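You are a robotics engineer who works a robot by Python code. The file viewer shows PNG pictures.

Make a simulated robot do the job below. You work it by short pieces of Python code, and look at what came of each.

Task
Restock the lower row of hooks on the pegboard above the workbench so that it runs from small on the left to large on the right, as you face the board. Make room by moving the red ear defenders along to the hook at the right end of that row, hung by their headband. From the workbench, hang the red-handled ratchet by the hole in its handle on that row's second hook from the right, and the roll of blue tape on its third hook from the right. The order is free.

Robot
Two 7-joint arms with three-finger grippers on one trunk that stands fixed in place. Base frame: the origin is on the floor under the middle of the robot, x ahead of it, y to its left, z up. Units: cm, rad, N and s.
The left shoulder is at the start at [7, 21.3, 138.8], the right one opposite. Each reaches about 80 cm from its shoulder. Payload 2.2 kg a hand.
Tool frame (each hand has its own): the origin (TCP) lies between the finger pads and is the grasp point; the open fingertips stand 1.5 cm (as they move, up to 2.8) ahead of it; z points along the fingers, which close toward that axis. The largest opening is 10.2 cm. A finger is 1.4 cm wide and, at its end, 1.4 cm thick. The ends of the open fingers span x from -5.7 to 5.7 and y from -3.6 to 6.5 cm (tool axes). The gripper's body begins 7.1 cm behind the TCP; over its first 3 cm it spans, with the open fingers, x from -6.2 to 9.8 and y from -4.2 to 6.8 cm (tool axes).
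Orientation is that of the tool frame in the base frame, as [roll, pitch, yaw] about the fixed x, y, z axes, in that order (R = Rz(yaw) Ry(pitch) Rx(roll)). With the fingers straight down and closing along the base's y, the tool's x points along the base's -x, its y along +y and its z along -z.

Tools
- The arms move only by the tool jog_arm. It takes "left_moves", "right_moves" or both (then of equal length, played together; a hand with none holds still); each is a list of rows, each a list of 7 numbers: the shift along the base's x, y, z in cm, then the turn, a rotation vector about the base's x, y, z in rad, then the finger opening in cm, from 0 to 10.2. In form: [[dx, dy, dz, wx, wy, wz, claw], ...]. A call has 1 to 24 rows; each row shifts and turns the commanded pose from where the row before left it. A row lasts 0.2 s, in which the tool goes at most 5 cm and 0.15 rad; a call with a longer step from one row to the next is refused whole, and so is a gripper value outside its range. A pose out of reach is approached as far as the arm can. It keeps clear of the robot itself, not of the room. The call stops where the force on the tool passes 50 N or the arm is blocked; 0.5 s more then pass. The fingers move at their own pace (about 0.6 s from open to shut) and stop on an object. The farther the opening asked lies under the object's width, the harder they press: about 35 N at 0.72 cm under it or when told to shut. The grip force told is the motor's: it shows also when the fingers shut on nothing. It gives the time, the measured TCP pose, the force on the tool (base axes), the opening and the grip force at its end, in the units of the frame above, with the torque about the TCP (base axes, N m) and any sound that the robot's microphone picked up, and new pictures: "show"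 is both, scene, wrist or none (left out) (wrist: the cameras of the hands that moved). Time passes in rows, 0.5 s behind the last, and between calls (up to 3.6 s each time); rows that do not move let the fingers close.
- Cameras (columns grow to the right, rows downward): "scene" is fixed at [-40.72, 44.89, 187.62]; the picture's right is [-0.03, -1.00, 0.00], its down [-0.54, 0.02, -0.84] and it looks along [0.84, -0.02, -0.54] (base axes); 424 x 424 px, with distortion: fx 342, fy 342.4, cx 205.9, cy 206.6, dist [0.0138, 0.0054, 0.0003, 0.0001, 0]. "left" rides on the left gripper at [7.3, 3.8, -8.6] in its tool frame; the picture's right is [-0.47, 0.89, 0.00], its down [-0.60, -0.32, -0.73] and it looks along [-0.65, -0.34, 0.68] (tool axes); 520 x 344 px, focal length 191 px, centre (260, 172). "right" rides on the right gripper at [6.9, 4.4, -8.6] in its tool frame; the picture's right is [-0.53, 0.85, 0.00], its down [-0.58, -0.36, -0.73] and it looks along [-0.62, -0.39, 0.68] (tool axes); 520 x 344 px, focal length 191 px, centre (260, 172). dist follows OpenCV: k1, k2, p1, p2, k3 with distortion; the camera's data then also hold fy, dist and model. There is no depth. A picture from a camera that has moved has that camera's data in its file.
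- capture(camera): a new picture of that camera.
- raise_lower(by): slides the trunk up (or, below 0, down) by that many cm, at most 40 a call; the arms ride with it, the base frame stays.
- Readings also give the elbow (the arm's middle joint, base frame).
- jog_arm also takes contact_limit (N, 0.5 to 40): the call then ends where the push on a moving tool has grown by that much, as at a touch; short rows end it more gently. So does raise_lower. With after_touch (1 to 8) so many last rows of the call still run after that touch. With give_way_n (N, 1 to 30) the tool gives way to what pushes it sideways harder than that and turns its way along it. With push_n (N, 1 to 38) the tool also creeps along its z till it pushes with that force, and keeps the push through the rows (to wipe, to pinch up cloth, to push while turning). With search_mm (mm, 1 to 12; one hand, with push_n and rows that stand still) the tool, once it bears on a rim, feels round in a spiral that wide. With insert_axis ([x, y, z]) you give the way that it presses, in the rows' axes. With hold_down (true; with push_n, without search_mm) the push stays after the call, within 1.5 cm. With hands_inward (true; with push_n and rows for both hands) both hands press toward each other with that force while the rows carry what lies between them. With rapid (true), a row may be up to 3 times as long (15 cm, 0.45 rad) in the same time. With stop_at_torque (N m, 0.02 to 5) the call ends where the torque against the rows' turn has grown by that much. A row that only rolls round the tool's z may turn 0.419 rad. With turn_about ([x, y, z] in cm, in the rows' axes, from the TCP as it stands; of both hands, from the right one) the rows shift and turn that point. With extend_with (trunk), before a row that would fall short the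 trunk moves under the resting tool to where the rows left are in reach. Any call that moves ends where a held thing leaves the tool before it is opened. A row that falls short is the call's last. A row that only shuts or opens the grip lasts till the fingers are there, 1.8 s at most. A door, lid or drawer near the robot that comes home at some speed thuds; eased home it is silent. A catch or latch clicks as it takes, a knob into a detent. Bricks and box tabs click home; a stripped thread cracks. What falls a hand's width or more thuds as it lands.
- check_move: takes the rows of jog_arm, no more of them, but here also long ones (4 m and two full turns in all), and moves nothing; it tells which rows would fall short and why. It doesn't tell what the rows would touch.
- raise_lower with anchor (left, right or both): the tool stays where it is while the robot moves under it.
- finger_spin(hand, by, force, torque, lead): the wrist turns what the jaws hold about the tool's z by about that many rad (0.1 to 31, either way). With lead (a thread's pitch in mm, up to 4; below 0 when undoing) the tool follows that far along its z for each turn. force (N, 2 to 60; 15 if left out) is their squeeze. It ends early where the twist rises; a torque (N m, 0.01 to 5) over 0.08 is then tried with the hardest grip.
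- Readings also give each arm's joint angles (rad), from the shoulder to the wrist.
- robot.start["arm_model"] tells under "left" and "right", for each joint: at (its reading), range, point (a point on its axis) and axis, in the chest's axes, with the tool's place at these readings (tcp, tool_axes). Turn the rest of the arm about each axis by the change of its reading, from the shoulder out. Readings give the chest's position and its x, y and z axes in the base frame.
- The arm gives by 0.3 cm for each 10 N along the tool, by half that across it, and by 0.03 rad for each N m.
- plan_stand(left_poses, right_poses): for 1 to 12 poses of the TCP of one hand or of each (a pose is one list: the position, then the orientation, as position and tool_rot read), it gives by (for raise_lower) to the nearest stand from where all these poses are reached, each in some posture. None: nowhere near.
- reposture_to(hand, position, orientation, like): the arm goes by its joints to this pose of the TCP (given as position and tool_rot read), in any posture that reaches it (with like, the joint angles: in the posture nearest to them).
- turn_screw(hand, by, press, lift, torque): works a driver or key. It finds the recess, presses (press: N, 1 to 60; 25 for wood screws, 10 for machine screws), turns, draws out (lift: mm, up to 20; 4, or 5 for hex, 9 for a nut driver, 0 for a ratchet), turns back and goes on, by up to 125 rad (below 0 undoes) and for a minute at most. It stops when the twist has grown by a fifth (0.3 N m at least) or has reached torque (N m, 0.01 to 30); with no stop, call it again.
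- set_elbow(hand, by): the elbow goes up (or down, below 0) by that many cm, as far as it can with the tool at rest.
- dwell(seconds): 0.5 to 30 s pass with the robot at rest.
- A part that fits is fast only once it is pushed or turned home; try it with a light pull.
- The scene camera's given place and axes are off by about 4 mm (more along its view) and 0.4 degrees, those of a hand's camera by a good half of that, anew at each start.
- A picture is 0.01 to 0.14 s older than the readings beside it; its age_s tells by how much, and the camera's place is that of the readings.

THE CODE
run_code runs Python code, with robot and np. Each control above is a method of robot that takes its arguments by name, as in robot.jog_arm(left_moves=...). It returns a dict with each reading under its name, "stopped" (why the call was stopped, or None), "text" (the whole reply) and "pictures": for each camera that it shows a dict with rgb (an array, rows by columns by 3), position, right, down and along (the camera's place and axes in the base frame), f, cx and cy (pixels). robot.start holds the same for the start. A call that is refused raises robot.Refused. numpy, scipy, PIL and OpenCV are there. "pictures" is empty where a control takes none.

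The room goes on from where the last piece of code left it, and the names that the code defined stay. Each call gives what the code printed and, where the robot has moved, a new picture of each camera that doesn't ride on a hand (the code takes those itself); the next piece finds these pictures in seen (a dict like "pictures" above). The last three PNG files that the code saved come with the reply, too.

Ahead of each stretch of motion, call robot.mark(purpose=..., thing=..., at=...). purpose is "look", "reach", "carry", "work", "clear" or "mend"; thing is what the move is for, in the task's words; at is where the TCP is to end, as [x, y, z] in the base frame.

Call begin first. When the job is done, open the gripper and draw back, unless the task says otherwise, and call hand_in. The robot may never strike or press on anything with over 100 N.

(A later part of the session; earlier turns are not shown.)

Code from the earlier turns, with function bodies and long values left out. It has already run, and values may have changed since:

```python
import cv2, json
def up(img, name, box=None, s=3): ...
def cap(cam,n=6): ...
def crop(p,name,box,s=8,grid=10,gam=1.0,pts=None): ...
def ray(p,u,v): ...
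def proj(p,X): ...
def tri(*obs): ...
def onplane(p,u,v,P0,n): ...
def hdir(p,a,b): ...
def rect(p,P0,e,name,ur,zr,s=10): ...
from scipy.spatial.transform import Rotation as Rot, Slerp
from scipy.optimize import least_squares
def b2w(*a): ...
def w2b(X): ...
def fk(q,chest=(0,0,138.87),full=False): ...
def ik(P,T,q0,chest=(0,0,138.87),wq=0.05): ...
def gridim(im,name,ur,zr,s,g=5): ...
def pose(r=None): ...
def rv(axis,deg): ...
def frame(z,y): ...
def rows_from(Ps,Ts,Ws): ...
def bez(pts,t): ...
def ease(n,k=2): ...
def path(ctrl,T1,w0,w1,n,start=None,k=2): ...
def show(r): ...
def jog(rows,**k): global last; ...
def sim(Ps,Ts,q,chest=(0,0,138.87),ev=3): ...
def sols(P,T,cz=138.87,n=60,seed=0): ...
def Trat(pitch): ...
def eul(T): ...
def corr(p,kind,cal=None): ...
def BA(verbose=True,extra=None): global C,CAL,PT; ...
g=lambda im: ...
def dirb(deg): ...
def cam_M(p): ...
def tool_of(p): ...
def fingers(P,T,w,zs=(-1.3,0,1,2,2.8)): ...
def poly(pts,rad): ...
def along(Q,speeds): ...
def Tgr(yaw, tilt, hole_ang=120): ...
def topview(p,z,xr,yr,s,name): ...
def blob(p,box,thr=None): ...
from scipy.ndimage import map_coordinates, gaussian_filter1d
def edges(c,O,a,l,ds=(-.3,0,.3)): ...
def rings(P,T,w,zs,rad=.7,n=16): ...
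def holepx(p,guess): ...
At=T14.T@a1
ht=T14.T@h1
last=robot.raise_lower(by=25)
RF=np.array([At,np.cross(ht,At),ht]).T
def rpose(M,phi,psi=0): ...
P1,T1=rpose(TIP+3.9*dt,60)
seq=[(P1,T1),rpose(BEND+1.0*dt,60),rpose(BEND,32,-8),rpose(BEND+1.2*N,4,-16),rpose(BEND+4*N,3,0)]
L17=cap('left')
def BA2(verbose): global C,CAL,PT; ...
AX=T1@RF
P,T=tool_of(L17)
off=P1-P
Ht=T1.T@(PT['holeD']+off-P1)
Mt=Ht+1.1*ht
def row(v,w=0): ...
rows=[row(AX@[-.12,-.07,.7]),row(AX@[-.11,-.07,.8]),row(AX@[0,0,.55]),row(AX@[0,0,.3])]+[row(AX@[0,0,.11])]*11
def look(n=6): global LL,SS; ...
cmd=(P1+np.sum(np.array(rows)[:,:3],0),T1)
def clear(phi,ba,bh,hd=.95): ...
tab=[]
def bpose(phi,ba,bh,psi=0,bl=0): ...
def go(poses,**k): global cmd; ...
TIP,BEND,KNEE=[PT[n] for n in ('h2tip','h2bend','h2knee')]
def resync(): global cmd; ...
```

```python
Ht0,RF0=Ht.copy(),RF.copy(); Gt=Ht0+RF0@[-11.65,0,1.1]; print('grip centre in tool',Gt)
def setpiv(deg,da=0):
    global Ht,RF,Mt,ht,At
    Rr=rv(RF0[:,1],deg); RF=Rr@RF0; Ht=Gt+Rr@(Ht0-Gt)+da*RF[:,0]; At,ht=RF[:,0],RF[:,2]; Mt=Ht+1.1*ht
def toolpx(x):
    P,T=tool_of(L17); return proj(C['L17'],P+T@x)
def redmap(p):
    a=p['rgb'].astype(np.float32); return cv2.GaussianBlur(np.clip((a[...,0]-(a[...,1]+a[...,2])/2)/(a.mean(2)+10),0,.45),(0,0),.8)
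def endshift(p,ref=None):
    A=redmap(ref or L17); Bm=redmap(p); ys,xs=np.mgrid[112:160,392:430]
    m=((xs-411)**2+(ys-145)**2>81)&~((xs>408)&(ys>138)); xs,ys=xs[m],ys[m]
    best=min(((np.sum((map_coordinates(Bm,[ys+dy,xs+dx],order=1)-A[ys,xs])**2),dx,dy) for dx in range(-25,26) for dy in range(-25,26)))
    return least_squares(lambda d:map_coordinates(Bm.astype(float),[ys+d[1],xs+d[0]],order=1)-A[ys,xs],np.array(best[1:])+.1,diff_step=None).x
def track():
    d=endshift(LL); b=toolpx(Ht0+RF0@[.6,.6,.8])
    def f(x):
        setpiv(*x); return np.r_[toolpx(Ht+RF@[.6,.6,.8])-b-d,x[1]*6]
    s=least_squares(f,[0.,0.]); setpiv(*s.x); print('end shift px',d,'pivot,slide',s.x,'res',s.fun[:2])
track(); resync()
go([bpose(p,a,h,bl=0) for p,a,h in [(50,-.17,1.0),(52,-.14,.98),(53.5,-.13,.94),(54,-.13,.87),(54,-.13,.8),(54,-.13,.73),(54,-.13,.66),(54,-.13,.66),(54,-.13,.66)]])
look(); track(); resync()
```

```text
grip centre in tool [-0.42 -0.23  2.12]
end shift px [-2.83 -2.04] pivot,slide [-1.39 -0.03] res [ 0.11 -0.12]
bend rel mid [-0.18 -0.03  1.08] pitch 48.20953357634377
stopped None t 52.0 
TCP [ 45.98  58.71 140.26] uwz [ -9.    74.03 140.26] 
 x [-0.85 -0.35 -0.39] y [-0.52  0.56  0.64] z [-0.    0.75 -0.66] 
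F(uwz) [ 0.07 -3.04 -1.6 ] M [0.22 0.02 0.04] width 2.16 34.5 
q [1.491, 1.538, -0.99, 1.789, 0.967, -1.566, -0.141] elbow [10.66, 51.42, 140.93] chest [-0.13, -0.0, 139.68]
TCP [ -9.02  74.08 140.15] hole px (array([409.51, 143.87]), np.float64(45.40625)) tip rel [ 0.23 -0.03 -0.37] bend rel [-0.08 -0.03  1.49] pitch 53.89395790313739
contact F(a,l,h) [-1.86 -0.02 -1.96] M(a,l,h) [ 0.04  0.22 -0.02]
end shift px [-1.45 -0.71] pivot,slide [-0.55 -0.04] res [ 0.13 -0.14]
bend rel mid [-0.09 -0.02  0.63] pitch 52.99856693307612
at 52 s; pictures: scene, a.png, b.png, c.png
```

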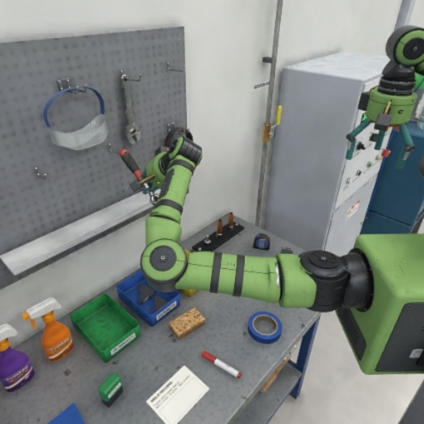

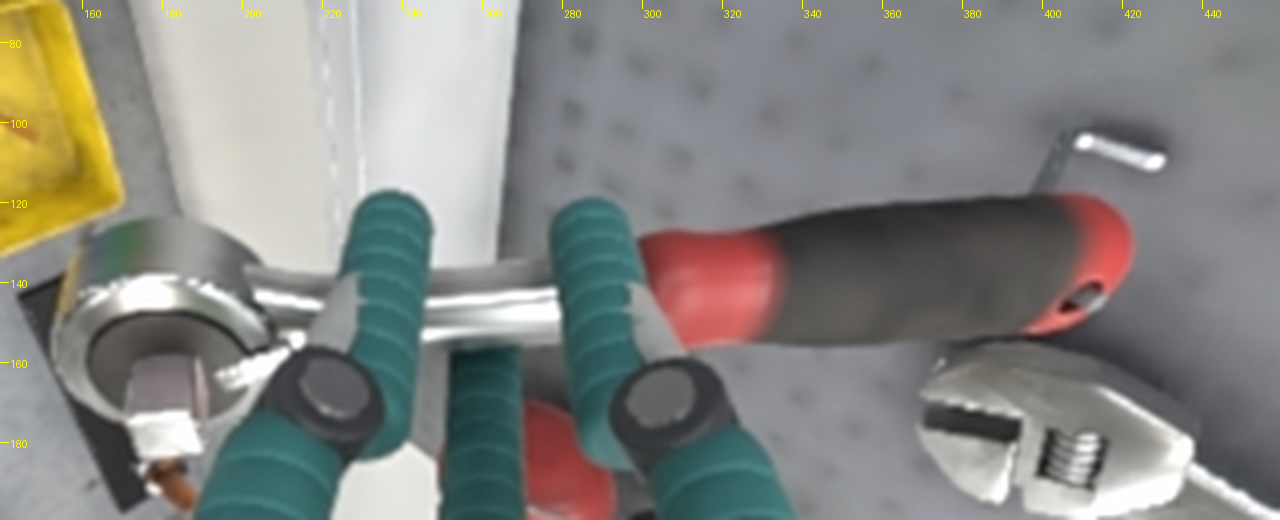

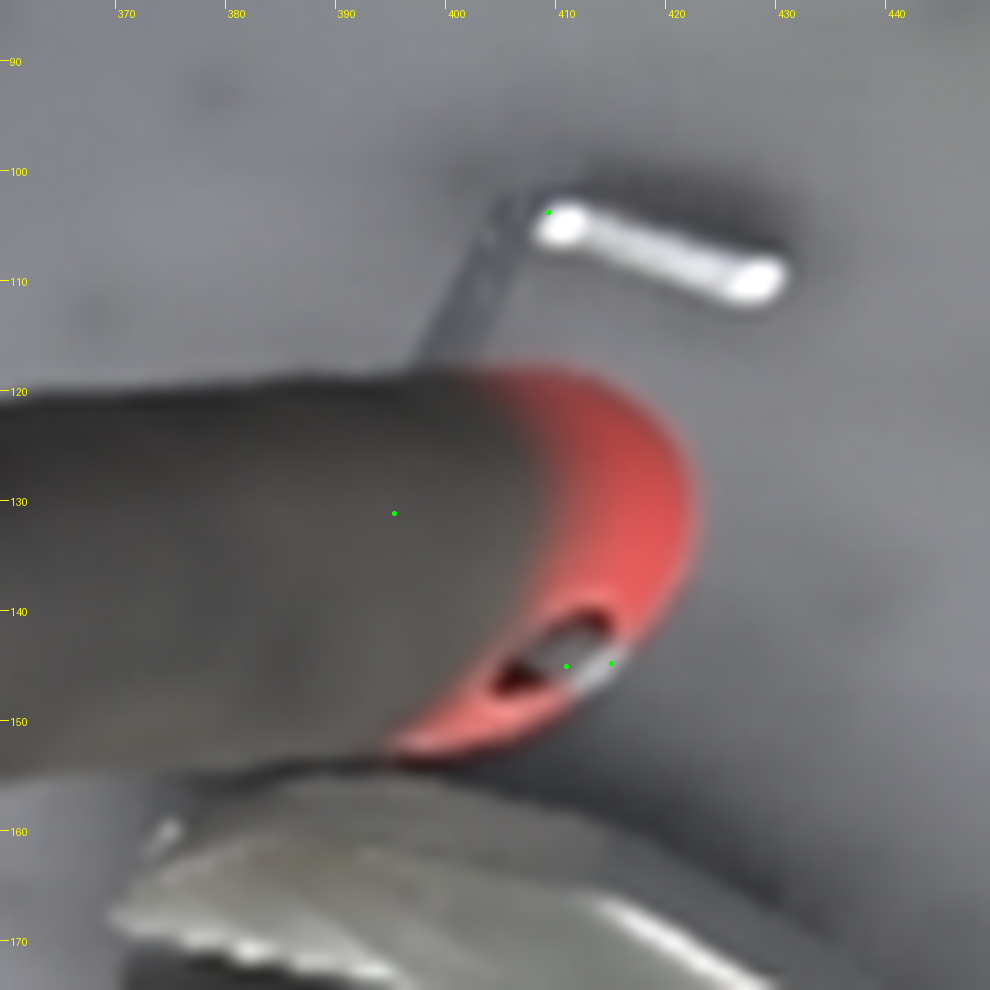

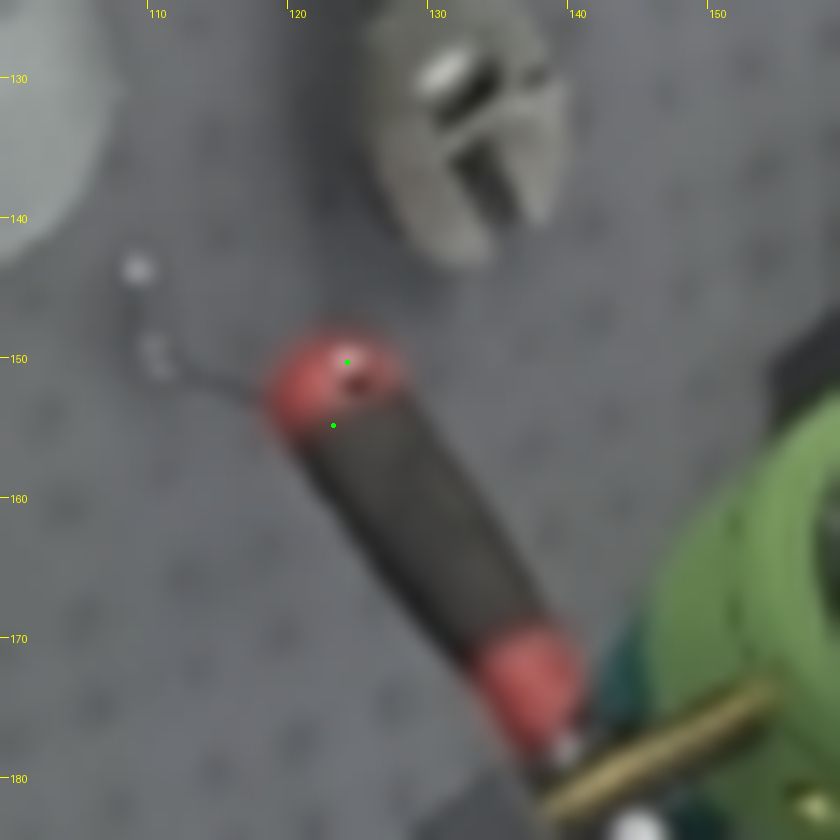

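```python
A=cmd[1]@RF; BEND=cmd[0]+cmd[1]@Mt+A@[-.19,0,.48]; print(w2b(BEND))
go([bpose(p,a,h) for p,a,h in [(51,-.17,.46),(49,-.16,.43),(47,-.16,.39),(45,-.16,.35),(43,-.16,.29),(41,-.17,.23),(39,-.18,.16),(39,-.18,.16),(39,-.18,.16)]],contact_limit=12)
look(); track(); keep=cmd; resync(); meas=cmd; cmd=keep or cmd
```

```text
[ -8.53  85.07 145.31]
stopped None t 54.0 
TCP [ 47.1   59.73 137.74] uwz [ -8.93  75.54 137.74] 
 x [-0.85 -0.25 -0.46] y [-0.52  0.4   0.75] z [-0.    0.88 -0.47] 
F(uwz) [-1.2  -4.45  3.2 ] M [-0.22 -0.13 -0.05] width 2.16 35.2 
q [1.368, 1.656, -1.108, 1.925, 0.74, -1.269, 0.082] elbow [7.38, 51.59, 140.77] chest [-0.17, -0.26, 139.68]
TCP [ -9.14  75.55 137.82] hole px None tip rel [ 0.61  0.12 -0.04] bend rel [-0.14  0.11  1.69] pitch 39.917592207489896
contact F(a,l,h) [ 0.6  -0.61 -6.83] M(a,l,h) [-0.12 -0.22 -0.07]
end shift px [-2.24 -1.87] pivot,slide [-1.21 -0.01] res [ 0.04 -0.04]
bend rel mid [-0.2   0.04  0.27] pitch 40.589669792993256
at 54 s; pictures: scene, a.png, b.png, c.png
```

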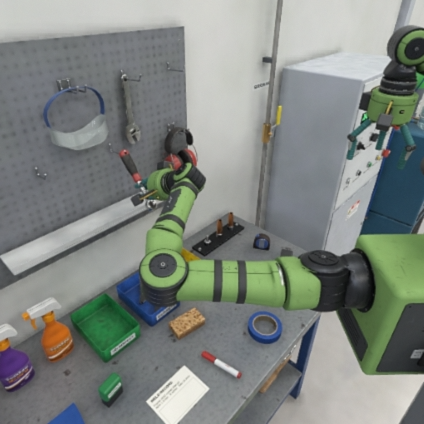

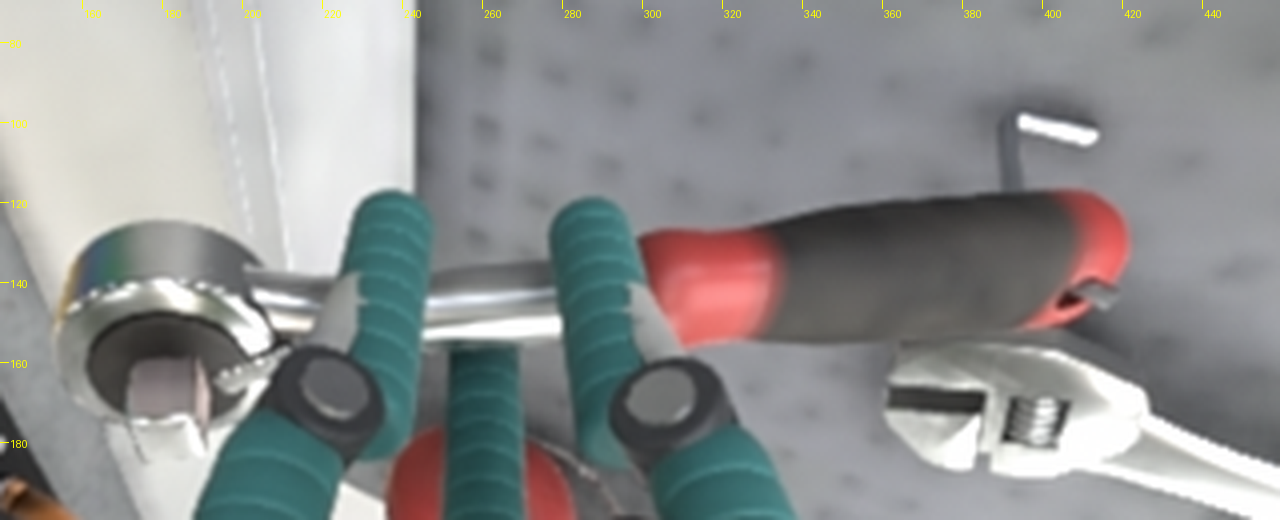

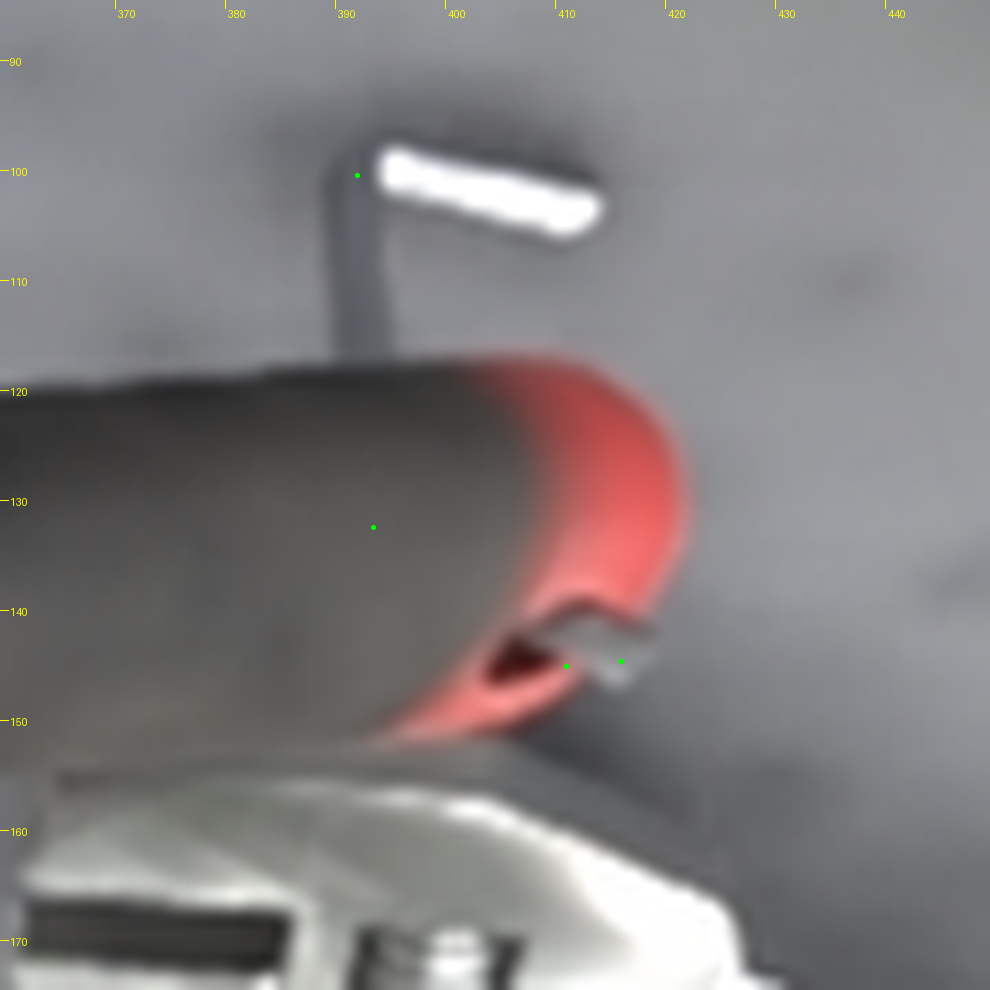

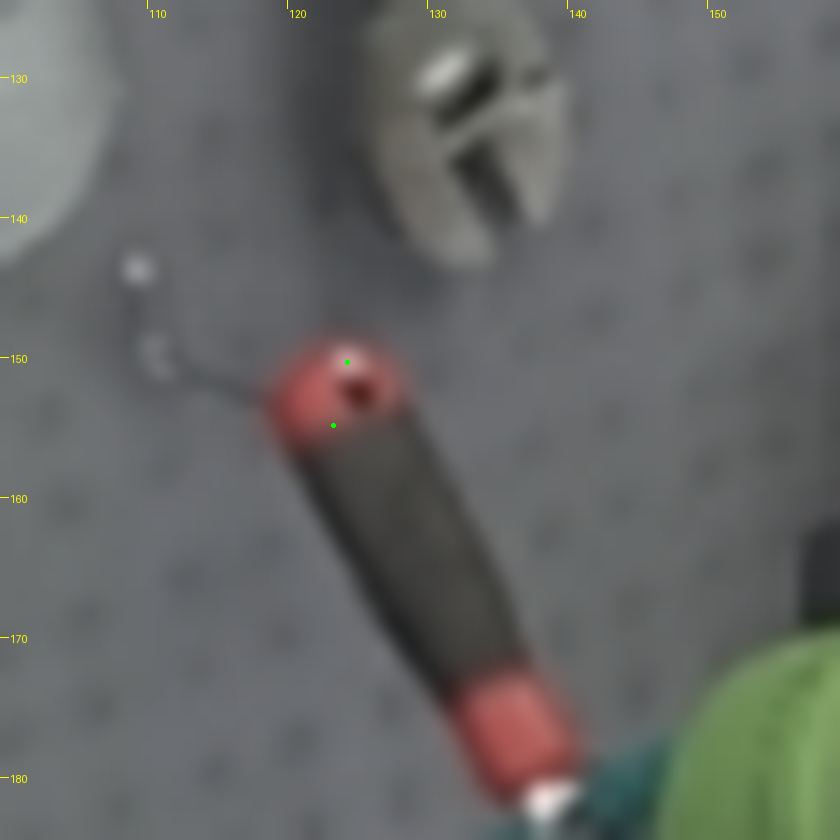

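```python
setpiv(-.55,-.04)
robot.mark(purpose='work',thing='red-handled ratchet',at=list(map(float,bpose(3,0,-3,-30)[0])))
go([bpose(p,a,h,s) for p,a,h,s in [(41.5,-.17,.22,0),(43.5,-.16,.27,-1),(45,-.16,.31,-4),(45.5,-.16,.31,-8),(45.5,-.16,.3,-12),(45.5,-.16,.28,-16),(45.5,-.16,.26,-20),(45.5,-.16,.24,-23),(45.5,-.16,.24,-23),(45.5,-.16,.24,-23)]],contact_limit=15)
def state():
    global cmd,meas
    look(); track(); keep=cmd; resync(); meas=cmd; cmd=keep or cmd
    A=meas[1]@RF; phi=np.degrees(np.arcsin(-A[2,2])); A0=rpose(BEND,phi)[1]@RF; M=meas[0]+meas[1]@Mt
    F=np.array(last.get('left_mean force',last['left_force']))+[0,0,1.95]
    cg=meas[1]@(Gt-1.0*At); Mo=np.array(last['left_torque'])-np.cross(cg/100,[0,0,-1.95])-np.cross((M-meas[0])/100,F)
    print('UNROLLED bend',A0.T@(BEND-M),'F',A0.T@F,'couple at hole',A0.T@Mo,'hole uwz',w2b(M))
state()
```

```text
stopped None t 57.0 
TCP [ 50.45  56.48 139.21] uwz [ -4.26  75.61 139.21] 
 x [-0.59 -0.51 -0.63] y [-0.8   0.29  0.52] z [-0.08  0.81 -0.58] 
F(uwz) [ 0.78 -1.77 -3.  ] M [-0.01  0.04 -0.05] width 2.16 34.9 
q [1.429, 1.391, -1.011, 1.796, 0.738, -1.602, 0.393] elbow [14.77, 50.4, 140.08] chest [-0.07, 0.04, 139.6]
TCP [ -4.32  75.58 139.11] hole px (array([411.99, 146.96]), np.float64(40.3125)) tip rel [ 0.44  0.2  -0.51] bend rel [-0.07 -0.02  1.29] pitch 46.22023482159688
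contact F(a,l,h) [-2.05 -0.61 -0.46] M(a,l,h) [-0.01 -0.01  0.06]
end shift px [1.08 1.16] pivot,slide [ 0.7  -0.01] res [ 0.03 -0.03]
bend rel mid [-0.22 -0.07  0.31] pitch 45.02573980144501
UNROLLED bend [-0.23  0.02  0.31] F [-2.12  0.23 -0.51] couple at hole [-0.04  0.    0.12] hole uwz [ -8.55  85.02 145.69]
at 57 s; pictures: scene, a.png, b.png, c.png
```

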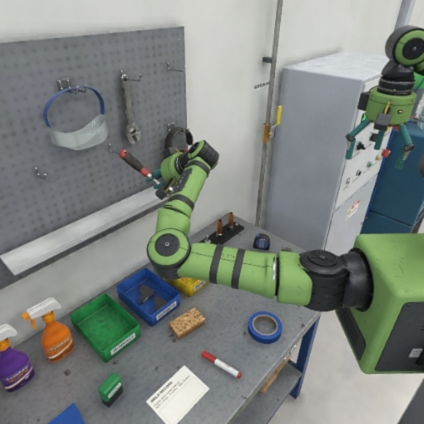

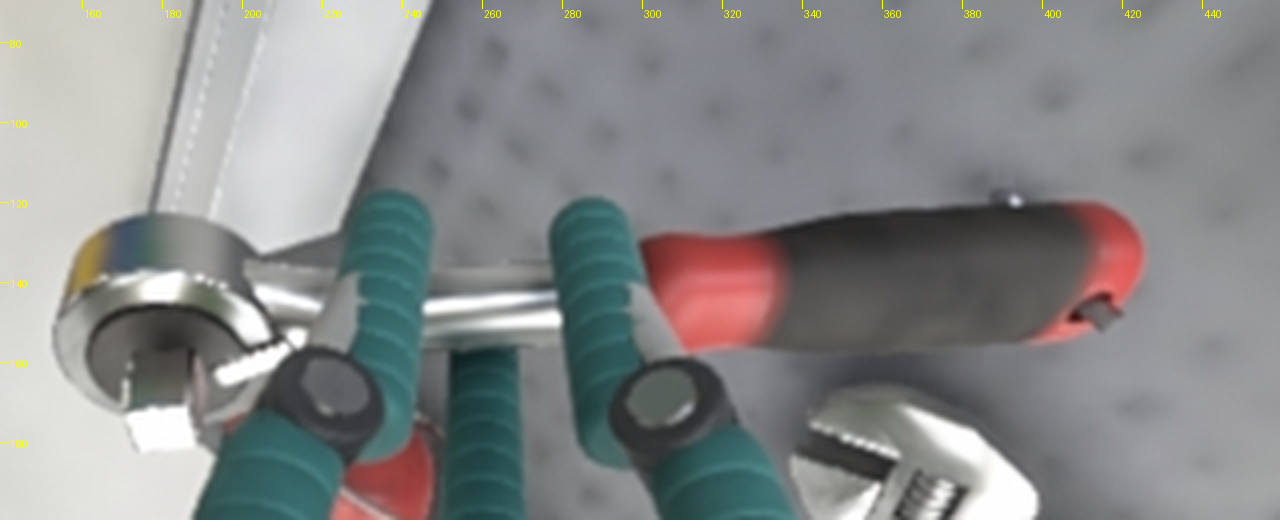

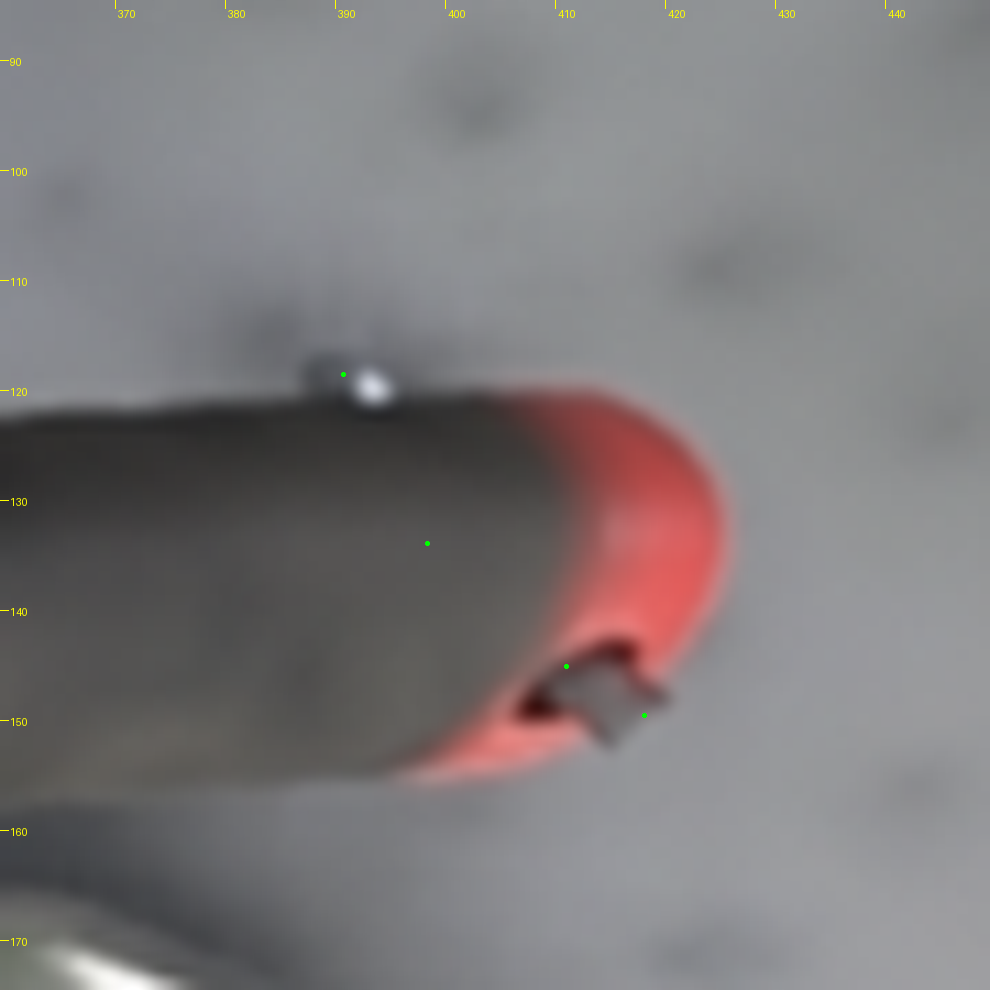

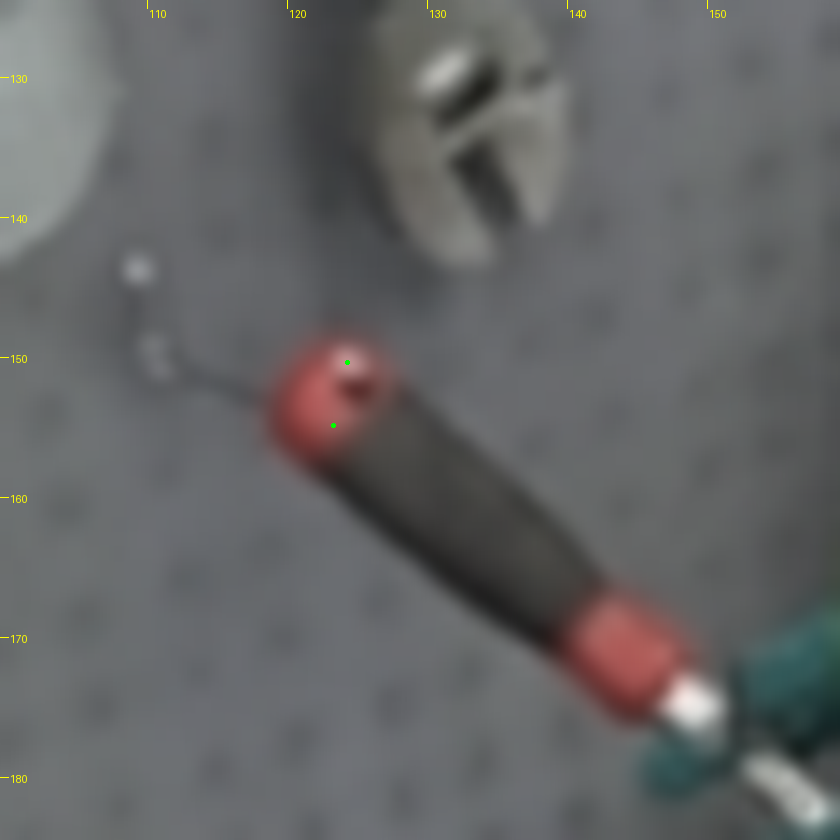

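```python
cmd=meas
go([bpose(p,a,h,s) for p,a,h,s in [(44.5,-.21,.25,-26),(43.5,-.2,.19,-30),(42.5,-.2,.14,-34),(41.5,-.2,.1,-38),(40.5,-.2,.06,-42),(40,-.2,.04,-45),(40,-.2,.04,-45),(40,-.2,.04,-45)]],contact_limit=12)
state()
```

```text
stopped None t 59.5 
TCP [ 54.81  55.2  140.12] uwz [ -0.28  77.79 140.12] 
 x [-0.24 -0.55 -0.8 ] y [-0.96  0.03  0.27] z [-0.13  0.84 -0.53] 
F(uwz) [-0.07 -3.32 -1.2 ] M [-0.15  0.19  0.17] width 2.16 33.8 
q [1.426, 1.204, -0.984, 1.655, 0.572, -1.653, 0.759] elbow [20.26, 48.71, 139.27] chest [0.13, -0.08, 139.68]
TCP [ -0.4   77.89 140.11] hole px None tip rel [ 0.38  0.42 -0.37] bend rel [-0.15 -0.11  1.36] pitch 39.852970748204946
contact F(a,l,h) [-0.33 -0.78 -1.89] M(a,l,h) [0.28 0.07 0.04]
end shift px [1.62 1.83] pivot,slide [ 1.08 -0.02] res [ 0.06 -0.06]
bend rel mid [-0.14 -0.16  0.2 ] pitch 39.61695796757003
UNROLLED bend [-0.21 -0.01  0.2 ] F [-0.78 -0.32 -1.9 ] couple at hole [ 0.08 -0.27  0.12] hole uwz [ -8.52  85.05 145.6 ]
at 59 s; pictures: scene, a.png, b.png, c.png
```

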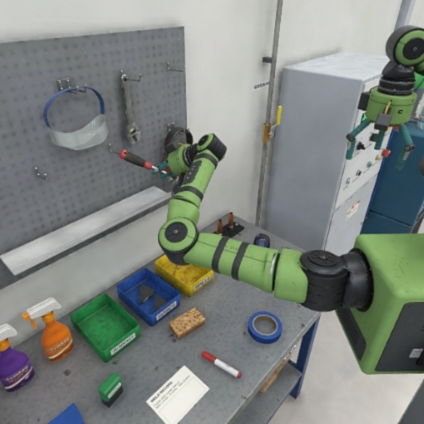

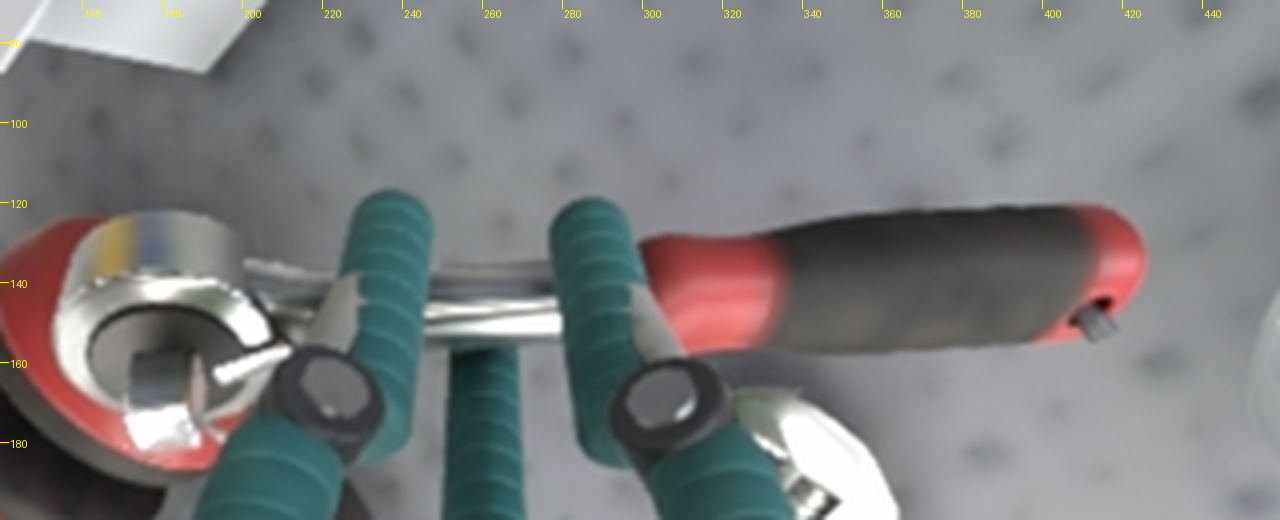

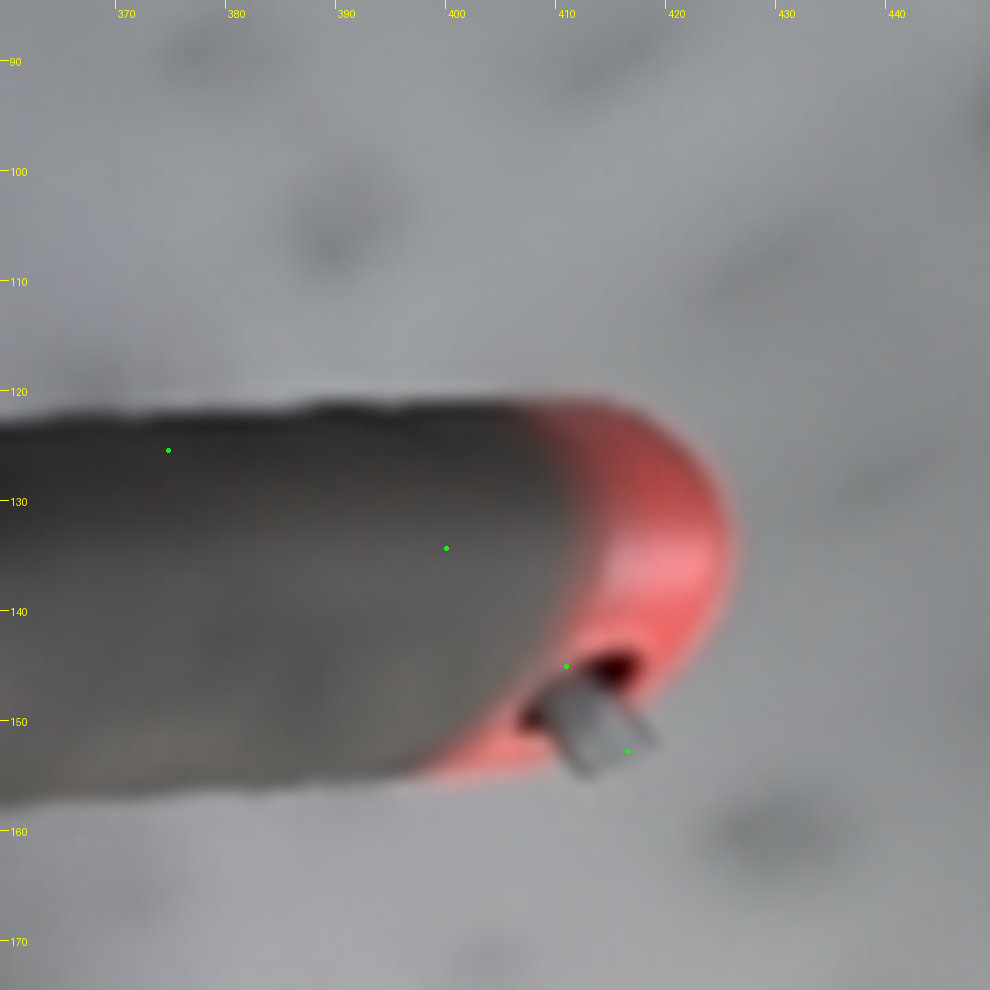

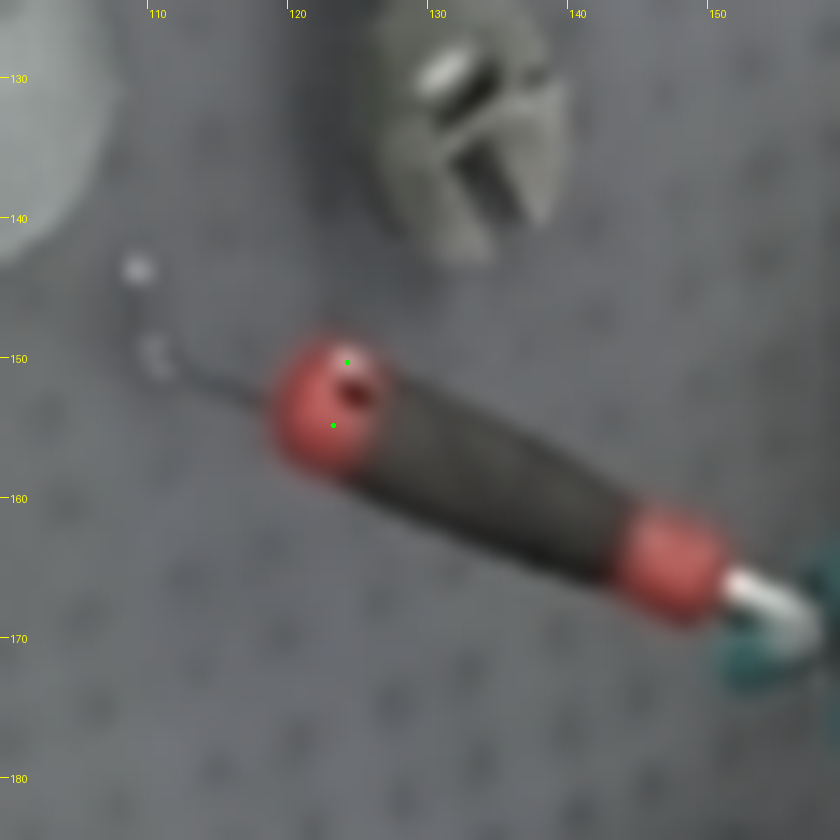

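```python
A=cmd[1]@RF; print('cmd pitch',np.degrees(np.arcsin(-A[2,2])),A.T@(BEND-cmd[0]-cmd[1]@Mt))
go([bpose(p,a,h,s) for p,a,h,s in [(39.7,-.2,.06,-42),(39.3,-.2,.01,-38),(38.7,-.2,-.04,-34),(38,-.2,-.08,-30),(37.2,-.2,-.12,-26),(36.3,-.2,-.16,-22),(35.5,-.2,-.2,-19),(35.5,-.2,-.2,-19),(35.5,-.2,-.2,-19)]],contact_limit=12)
state()
```

```text
cmd pitch 39.72693987697359 [-0.13 -0.14  0.12]
stopped None t 62.4 
TCP [ 50.67  57.8  137.43] uwz [ -5.04  76.7  137.43] 
 x [-0.63 -0.37 -0.68] y [-0.77  0.25  0.59] z [-0.05  0.9  -0.44] 
F(uwz) [ 0.07 -2.19  1.4 ] M [-0.11 -0.08 -0.02] width 2.16 34.5 
q [1.295, 1.497, -1.047, 1.883, 0.592, -1.381, 0.487] elbow [11.63, 51.13, 139.7] chest [-0.09, -0.15, 139.66]
TCP [ -5.09  76.74 137.4 ] hole px None tip rel [ 0.65  0.3  -0.33] bend rel [-0.18 -0.01  1.34] pitch 35.47277670494661
contact F(a,l,h) [ 1.65  0.96 -4.26] M(a,l,h) [-0.02 -0.12 -0.05]
end shift px [1.79 1.36] pivot,slide [0.89 0.02] res [-0.06  0.07]
bend rel mid [-0.26 -0.03  0.06] pitch 35.61817550811648
UNROLLED bend [-0.26  0.05  0.06] F [ 1.86  0.31 -4.27] couple at hole [-0.21 -0.61 -0.16] hole uwz [ -8.59  85.17 145.56]
at 62 s; pictures: scene, a.png, b.png, c.png
```

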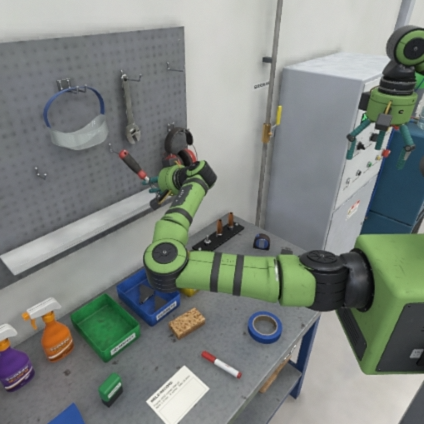

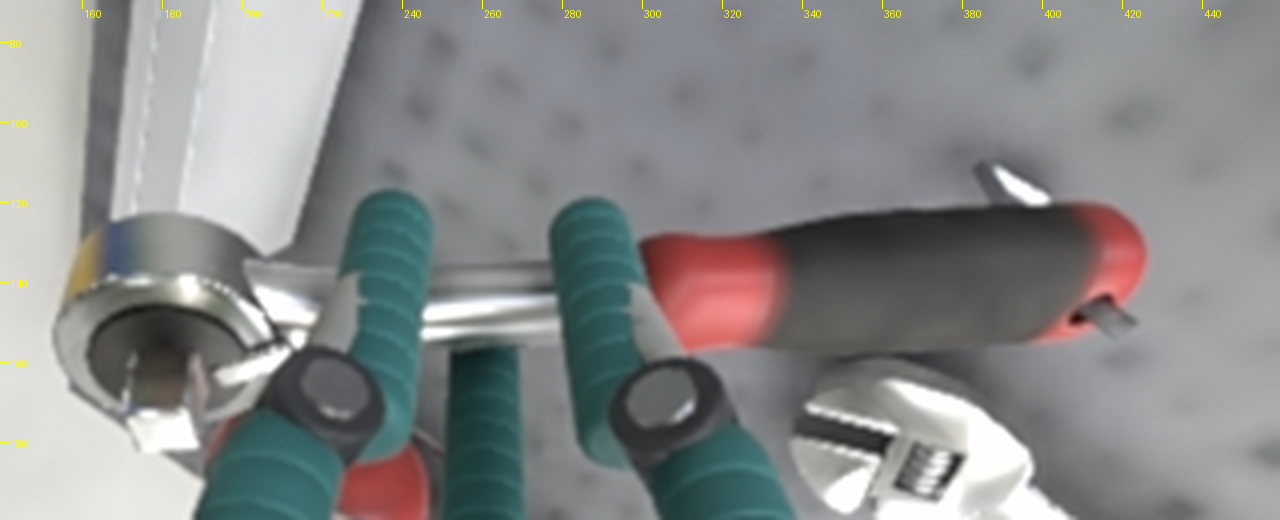

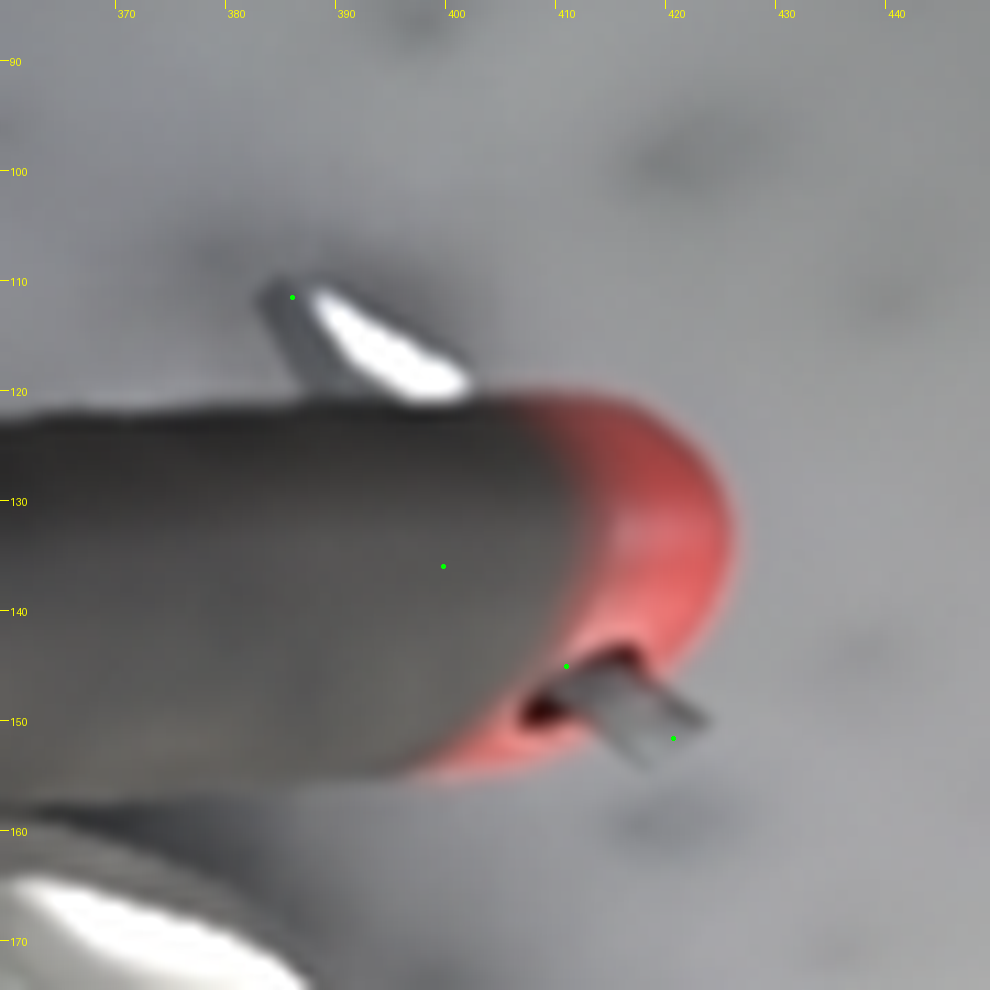

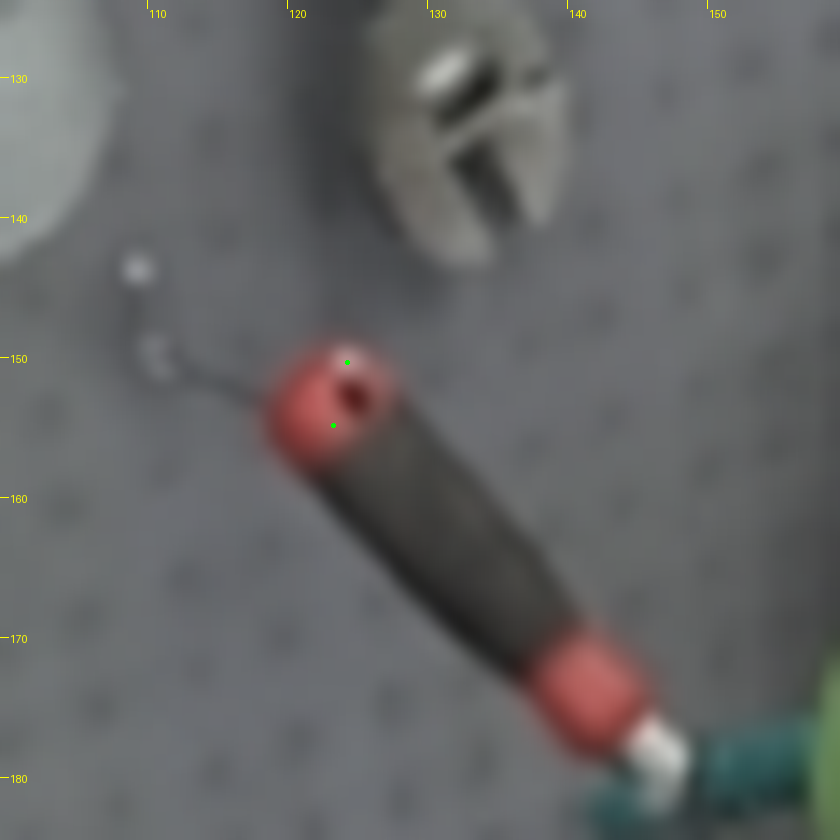

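```python
A=cmd[1]@RF; print('cmd pitch',np.degrees(np.arcsin(-A[2,2])),A.T@(BEND-cmd[0]-cmd[1]@Mt))
go([bpose(p,a,h,s) for p,a,h,s in [(35.3,-.23,-.31,-16),(34.7,-.24,-.38,-12),(34,-.24,-.43,-8),(33.2,-.24,-.48,-4),(32.3,-.24,-.52,0),(31.3,-.24,-.56,4),(30.3,-.24,-.6,8),(30.3,-.24,-.6,8),(30.3,-.24,-.6,8)]],contact_limit=12)
state()
```

```text
cmd pitch 35.68359093150545 [-0.23 -0.07 -0.24]
stopped None t 65.3 
TCP [ 47.32  62.41 136.06] uwz [-10.67  77.59 136.06] 
 x [-0.91 -0.11 -0.39] y [-0.41  0.33  0.85] z [ 0.04  0.94 -0.35] 
F(uwz) [-1.56 -5.52  0.7 ] M [ 0.08 -0.13 -0.08] width 2.16 34.7 
q [1.194, 1.749, -1.124, 1.922, 0.546, -1.002, 0.131] elbow [5.14, 51.41, 141.85] chest [-0.22, -0.21, 139.68]
TCP [-10.71  77.54 136.18] hole px None tip rel [ 0.84 -0.04 -0.46] bend rel [-0.18  0.07  1.12] pitch 30.30446926900515
contact F(a,l,h) [-1.65 -0.08 -5.65] M(a,l,h) [-0.13  0.1  -0.07]
end shift px [2.42 1.22] pivot,slide [0.91 0.06] res [-0.21  0.22]
bend rel mid [-0.21  0.06 -0.21] pitch 30.29804618005821
UNROLLED bend [-0.22  0.03 -0.21] F [-1.62 -0.39 -5.65] couple at hole [-0.03 -0.53 -0.07] hole uwz [ -8.57  85.36 145.39]
at 65 s; pictures: scene, a.png, b.png, c.png
```

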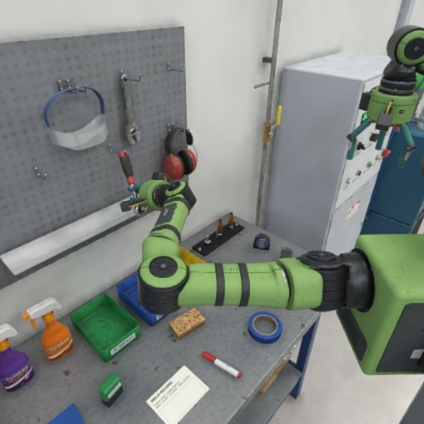

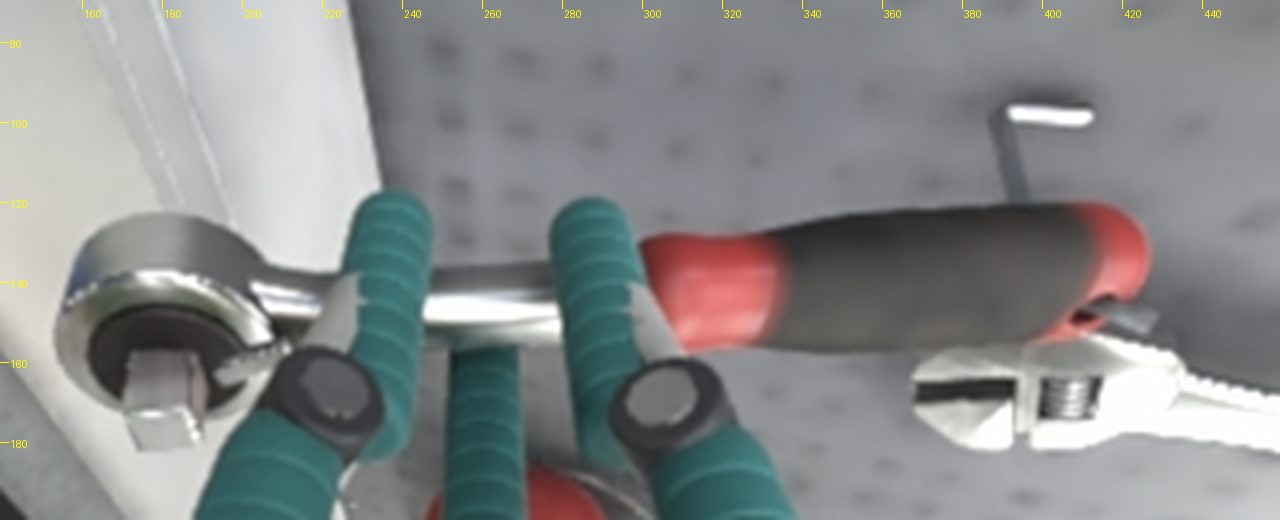

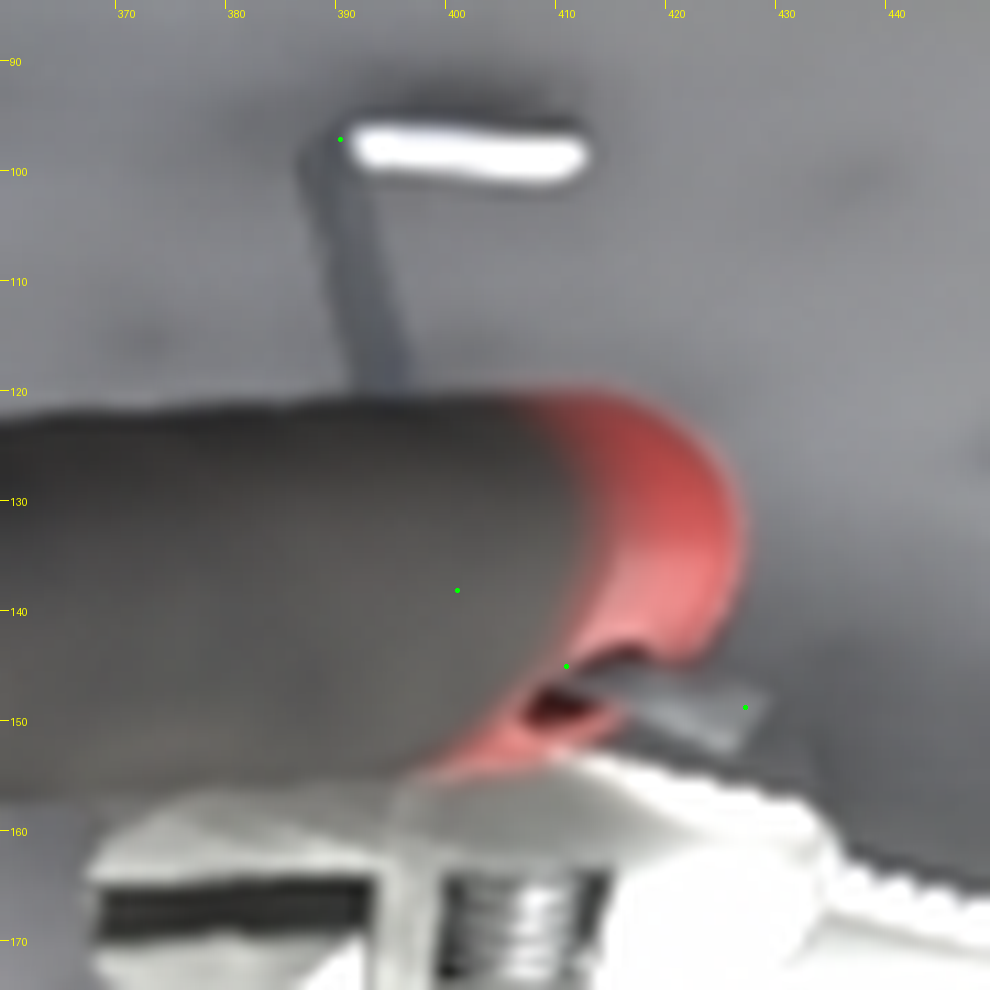

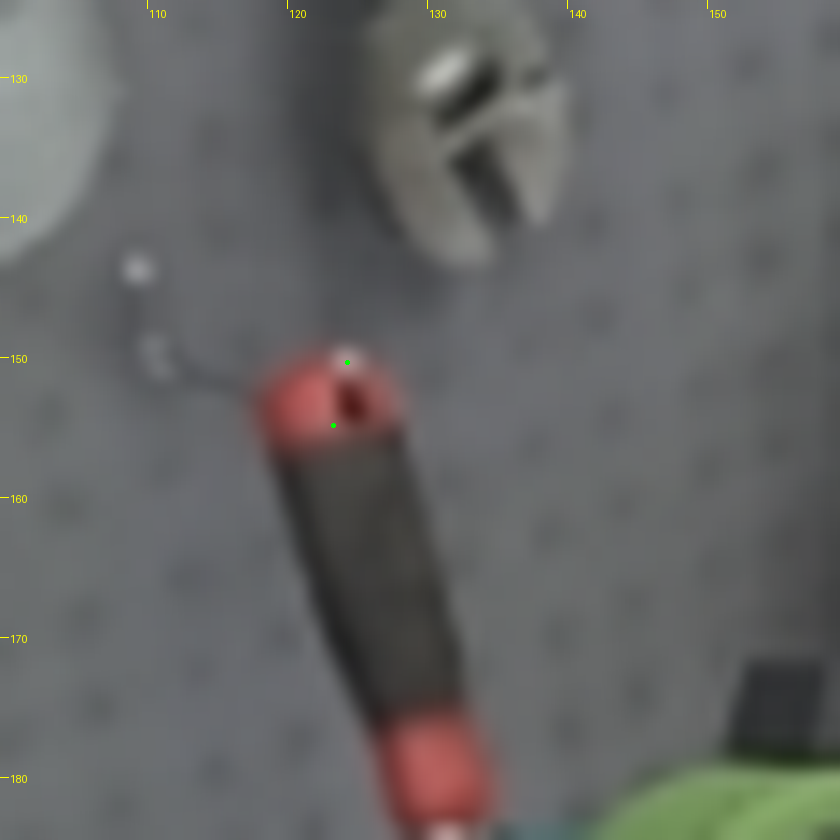

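```python
A=cmd[1]@RF; print('cmd pitch',np.degrees(np.arcsin(-A[2,2])),A.T@(BEND-cmd[0]-cmd[1]@Mt))
go([bpose(p,a,h,s) for p,a,h,s in [(29.5,-.29,-.62,11),(28.2,-.28,-.64,14.5),(26.6,-.27,-.66,18),(24.8,-.26,-.68,21),(22.7,-.25,-.7,24),(20.5,-.24,-.72,26),(20.5,-.24,-.72,26),(20.5,-.24,-.72,26)]],contact_limit=12)
state()
```

```text
cmd pitch 30.274856399498486 [-0.28  0.03 -0.59]
stopped None t 68.2 
TCP [ 46.52  66.8  135.91] uwz [-14.34  80.13 135.91] 
 x [-0.99  0.05 -0.12] y [-0.11  0.21  0.97] z [ 0.07  0.98 -0.2 ] 
F(uwz) [-1.63 -1.34 -2.2 ] M [ 0.01 -0.17  0.1 ] width 2.16 35.3 
q [1.196, 1.82, -1.258, 1.843, 0.297, -0.747, 0.007] elbow [2.66, 51.31, 142.04] chest [-0.08, 0.03, 139.66]
TCP [-14.26  80.15 136.08] hole px None tip rel [ 0.87 -0.4  -0.91] bend rel [-0.28  0.15  0.48] pitch 21.001068979875296
contact F(a,l,h) [-0.43 -0.67  0.05] M(a,l,h) [ 0.04 -0.   -0.19]
end shift px [4.17 2.47] pivot,slide [1.73 0.09] res [-0.29  0.3 ]
bend rel mid [-0.19  0.18 -0.65] pitch 20.249932887115804
UNROLLED bend [-0.25  0.07 -0.66] F [-0.1  -0.79  0.05] couple at hole [ 0.01  0.05 -0.12] hole uwz [ -8.61  85.77 145.32]
at 68 s; pictures: scene, a.png, b.png, c.png
```

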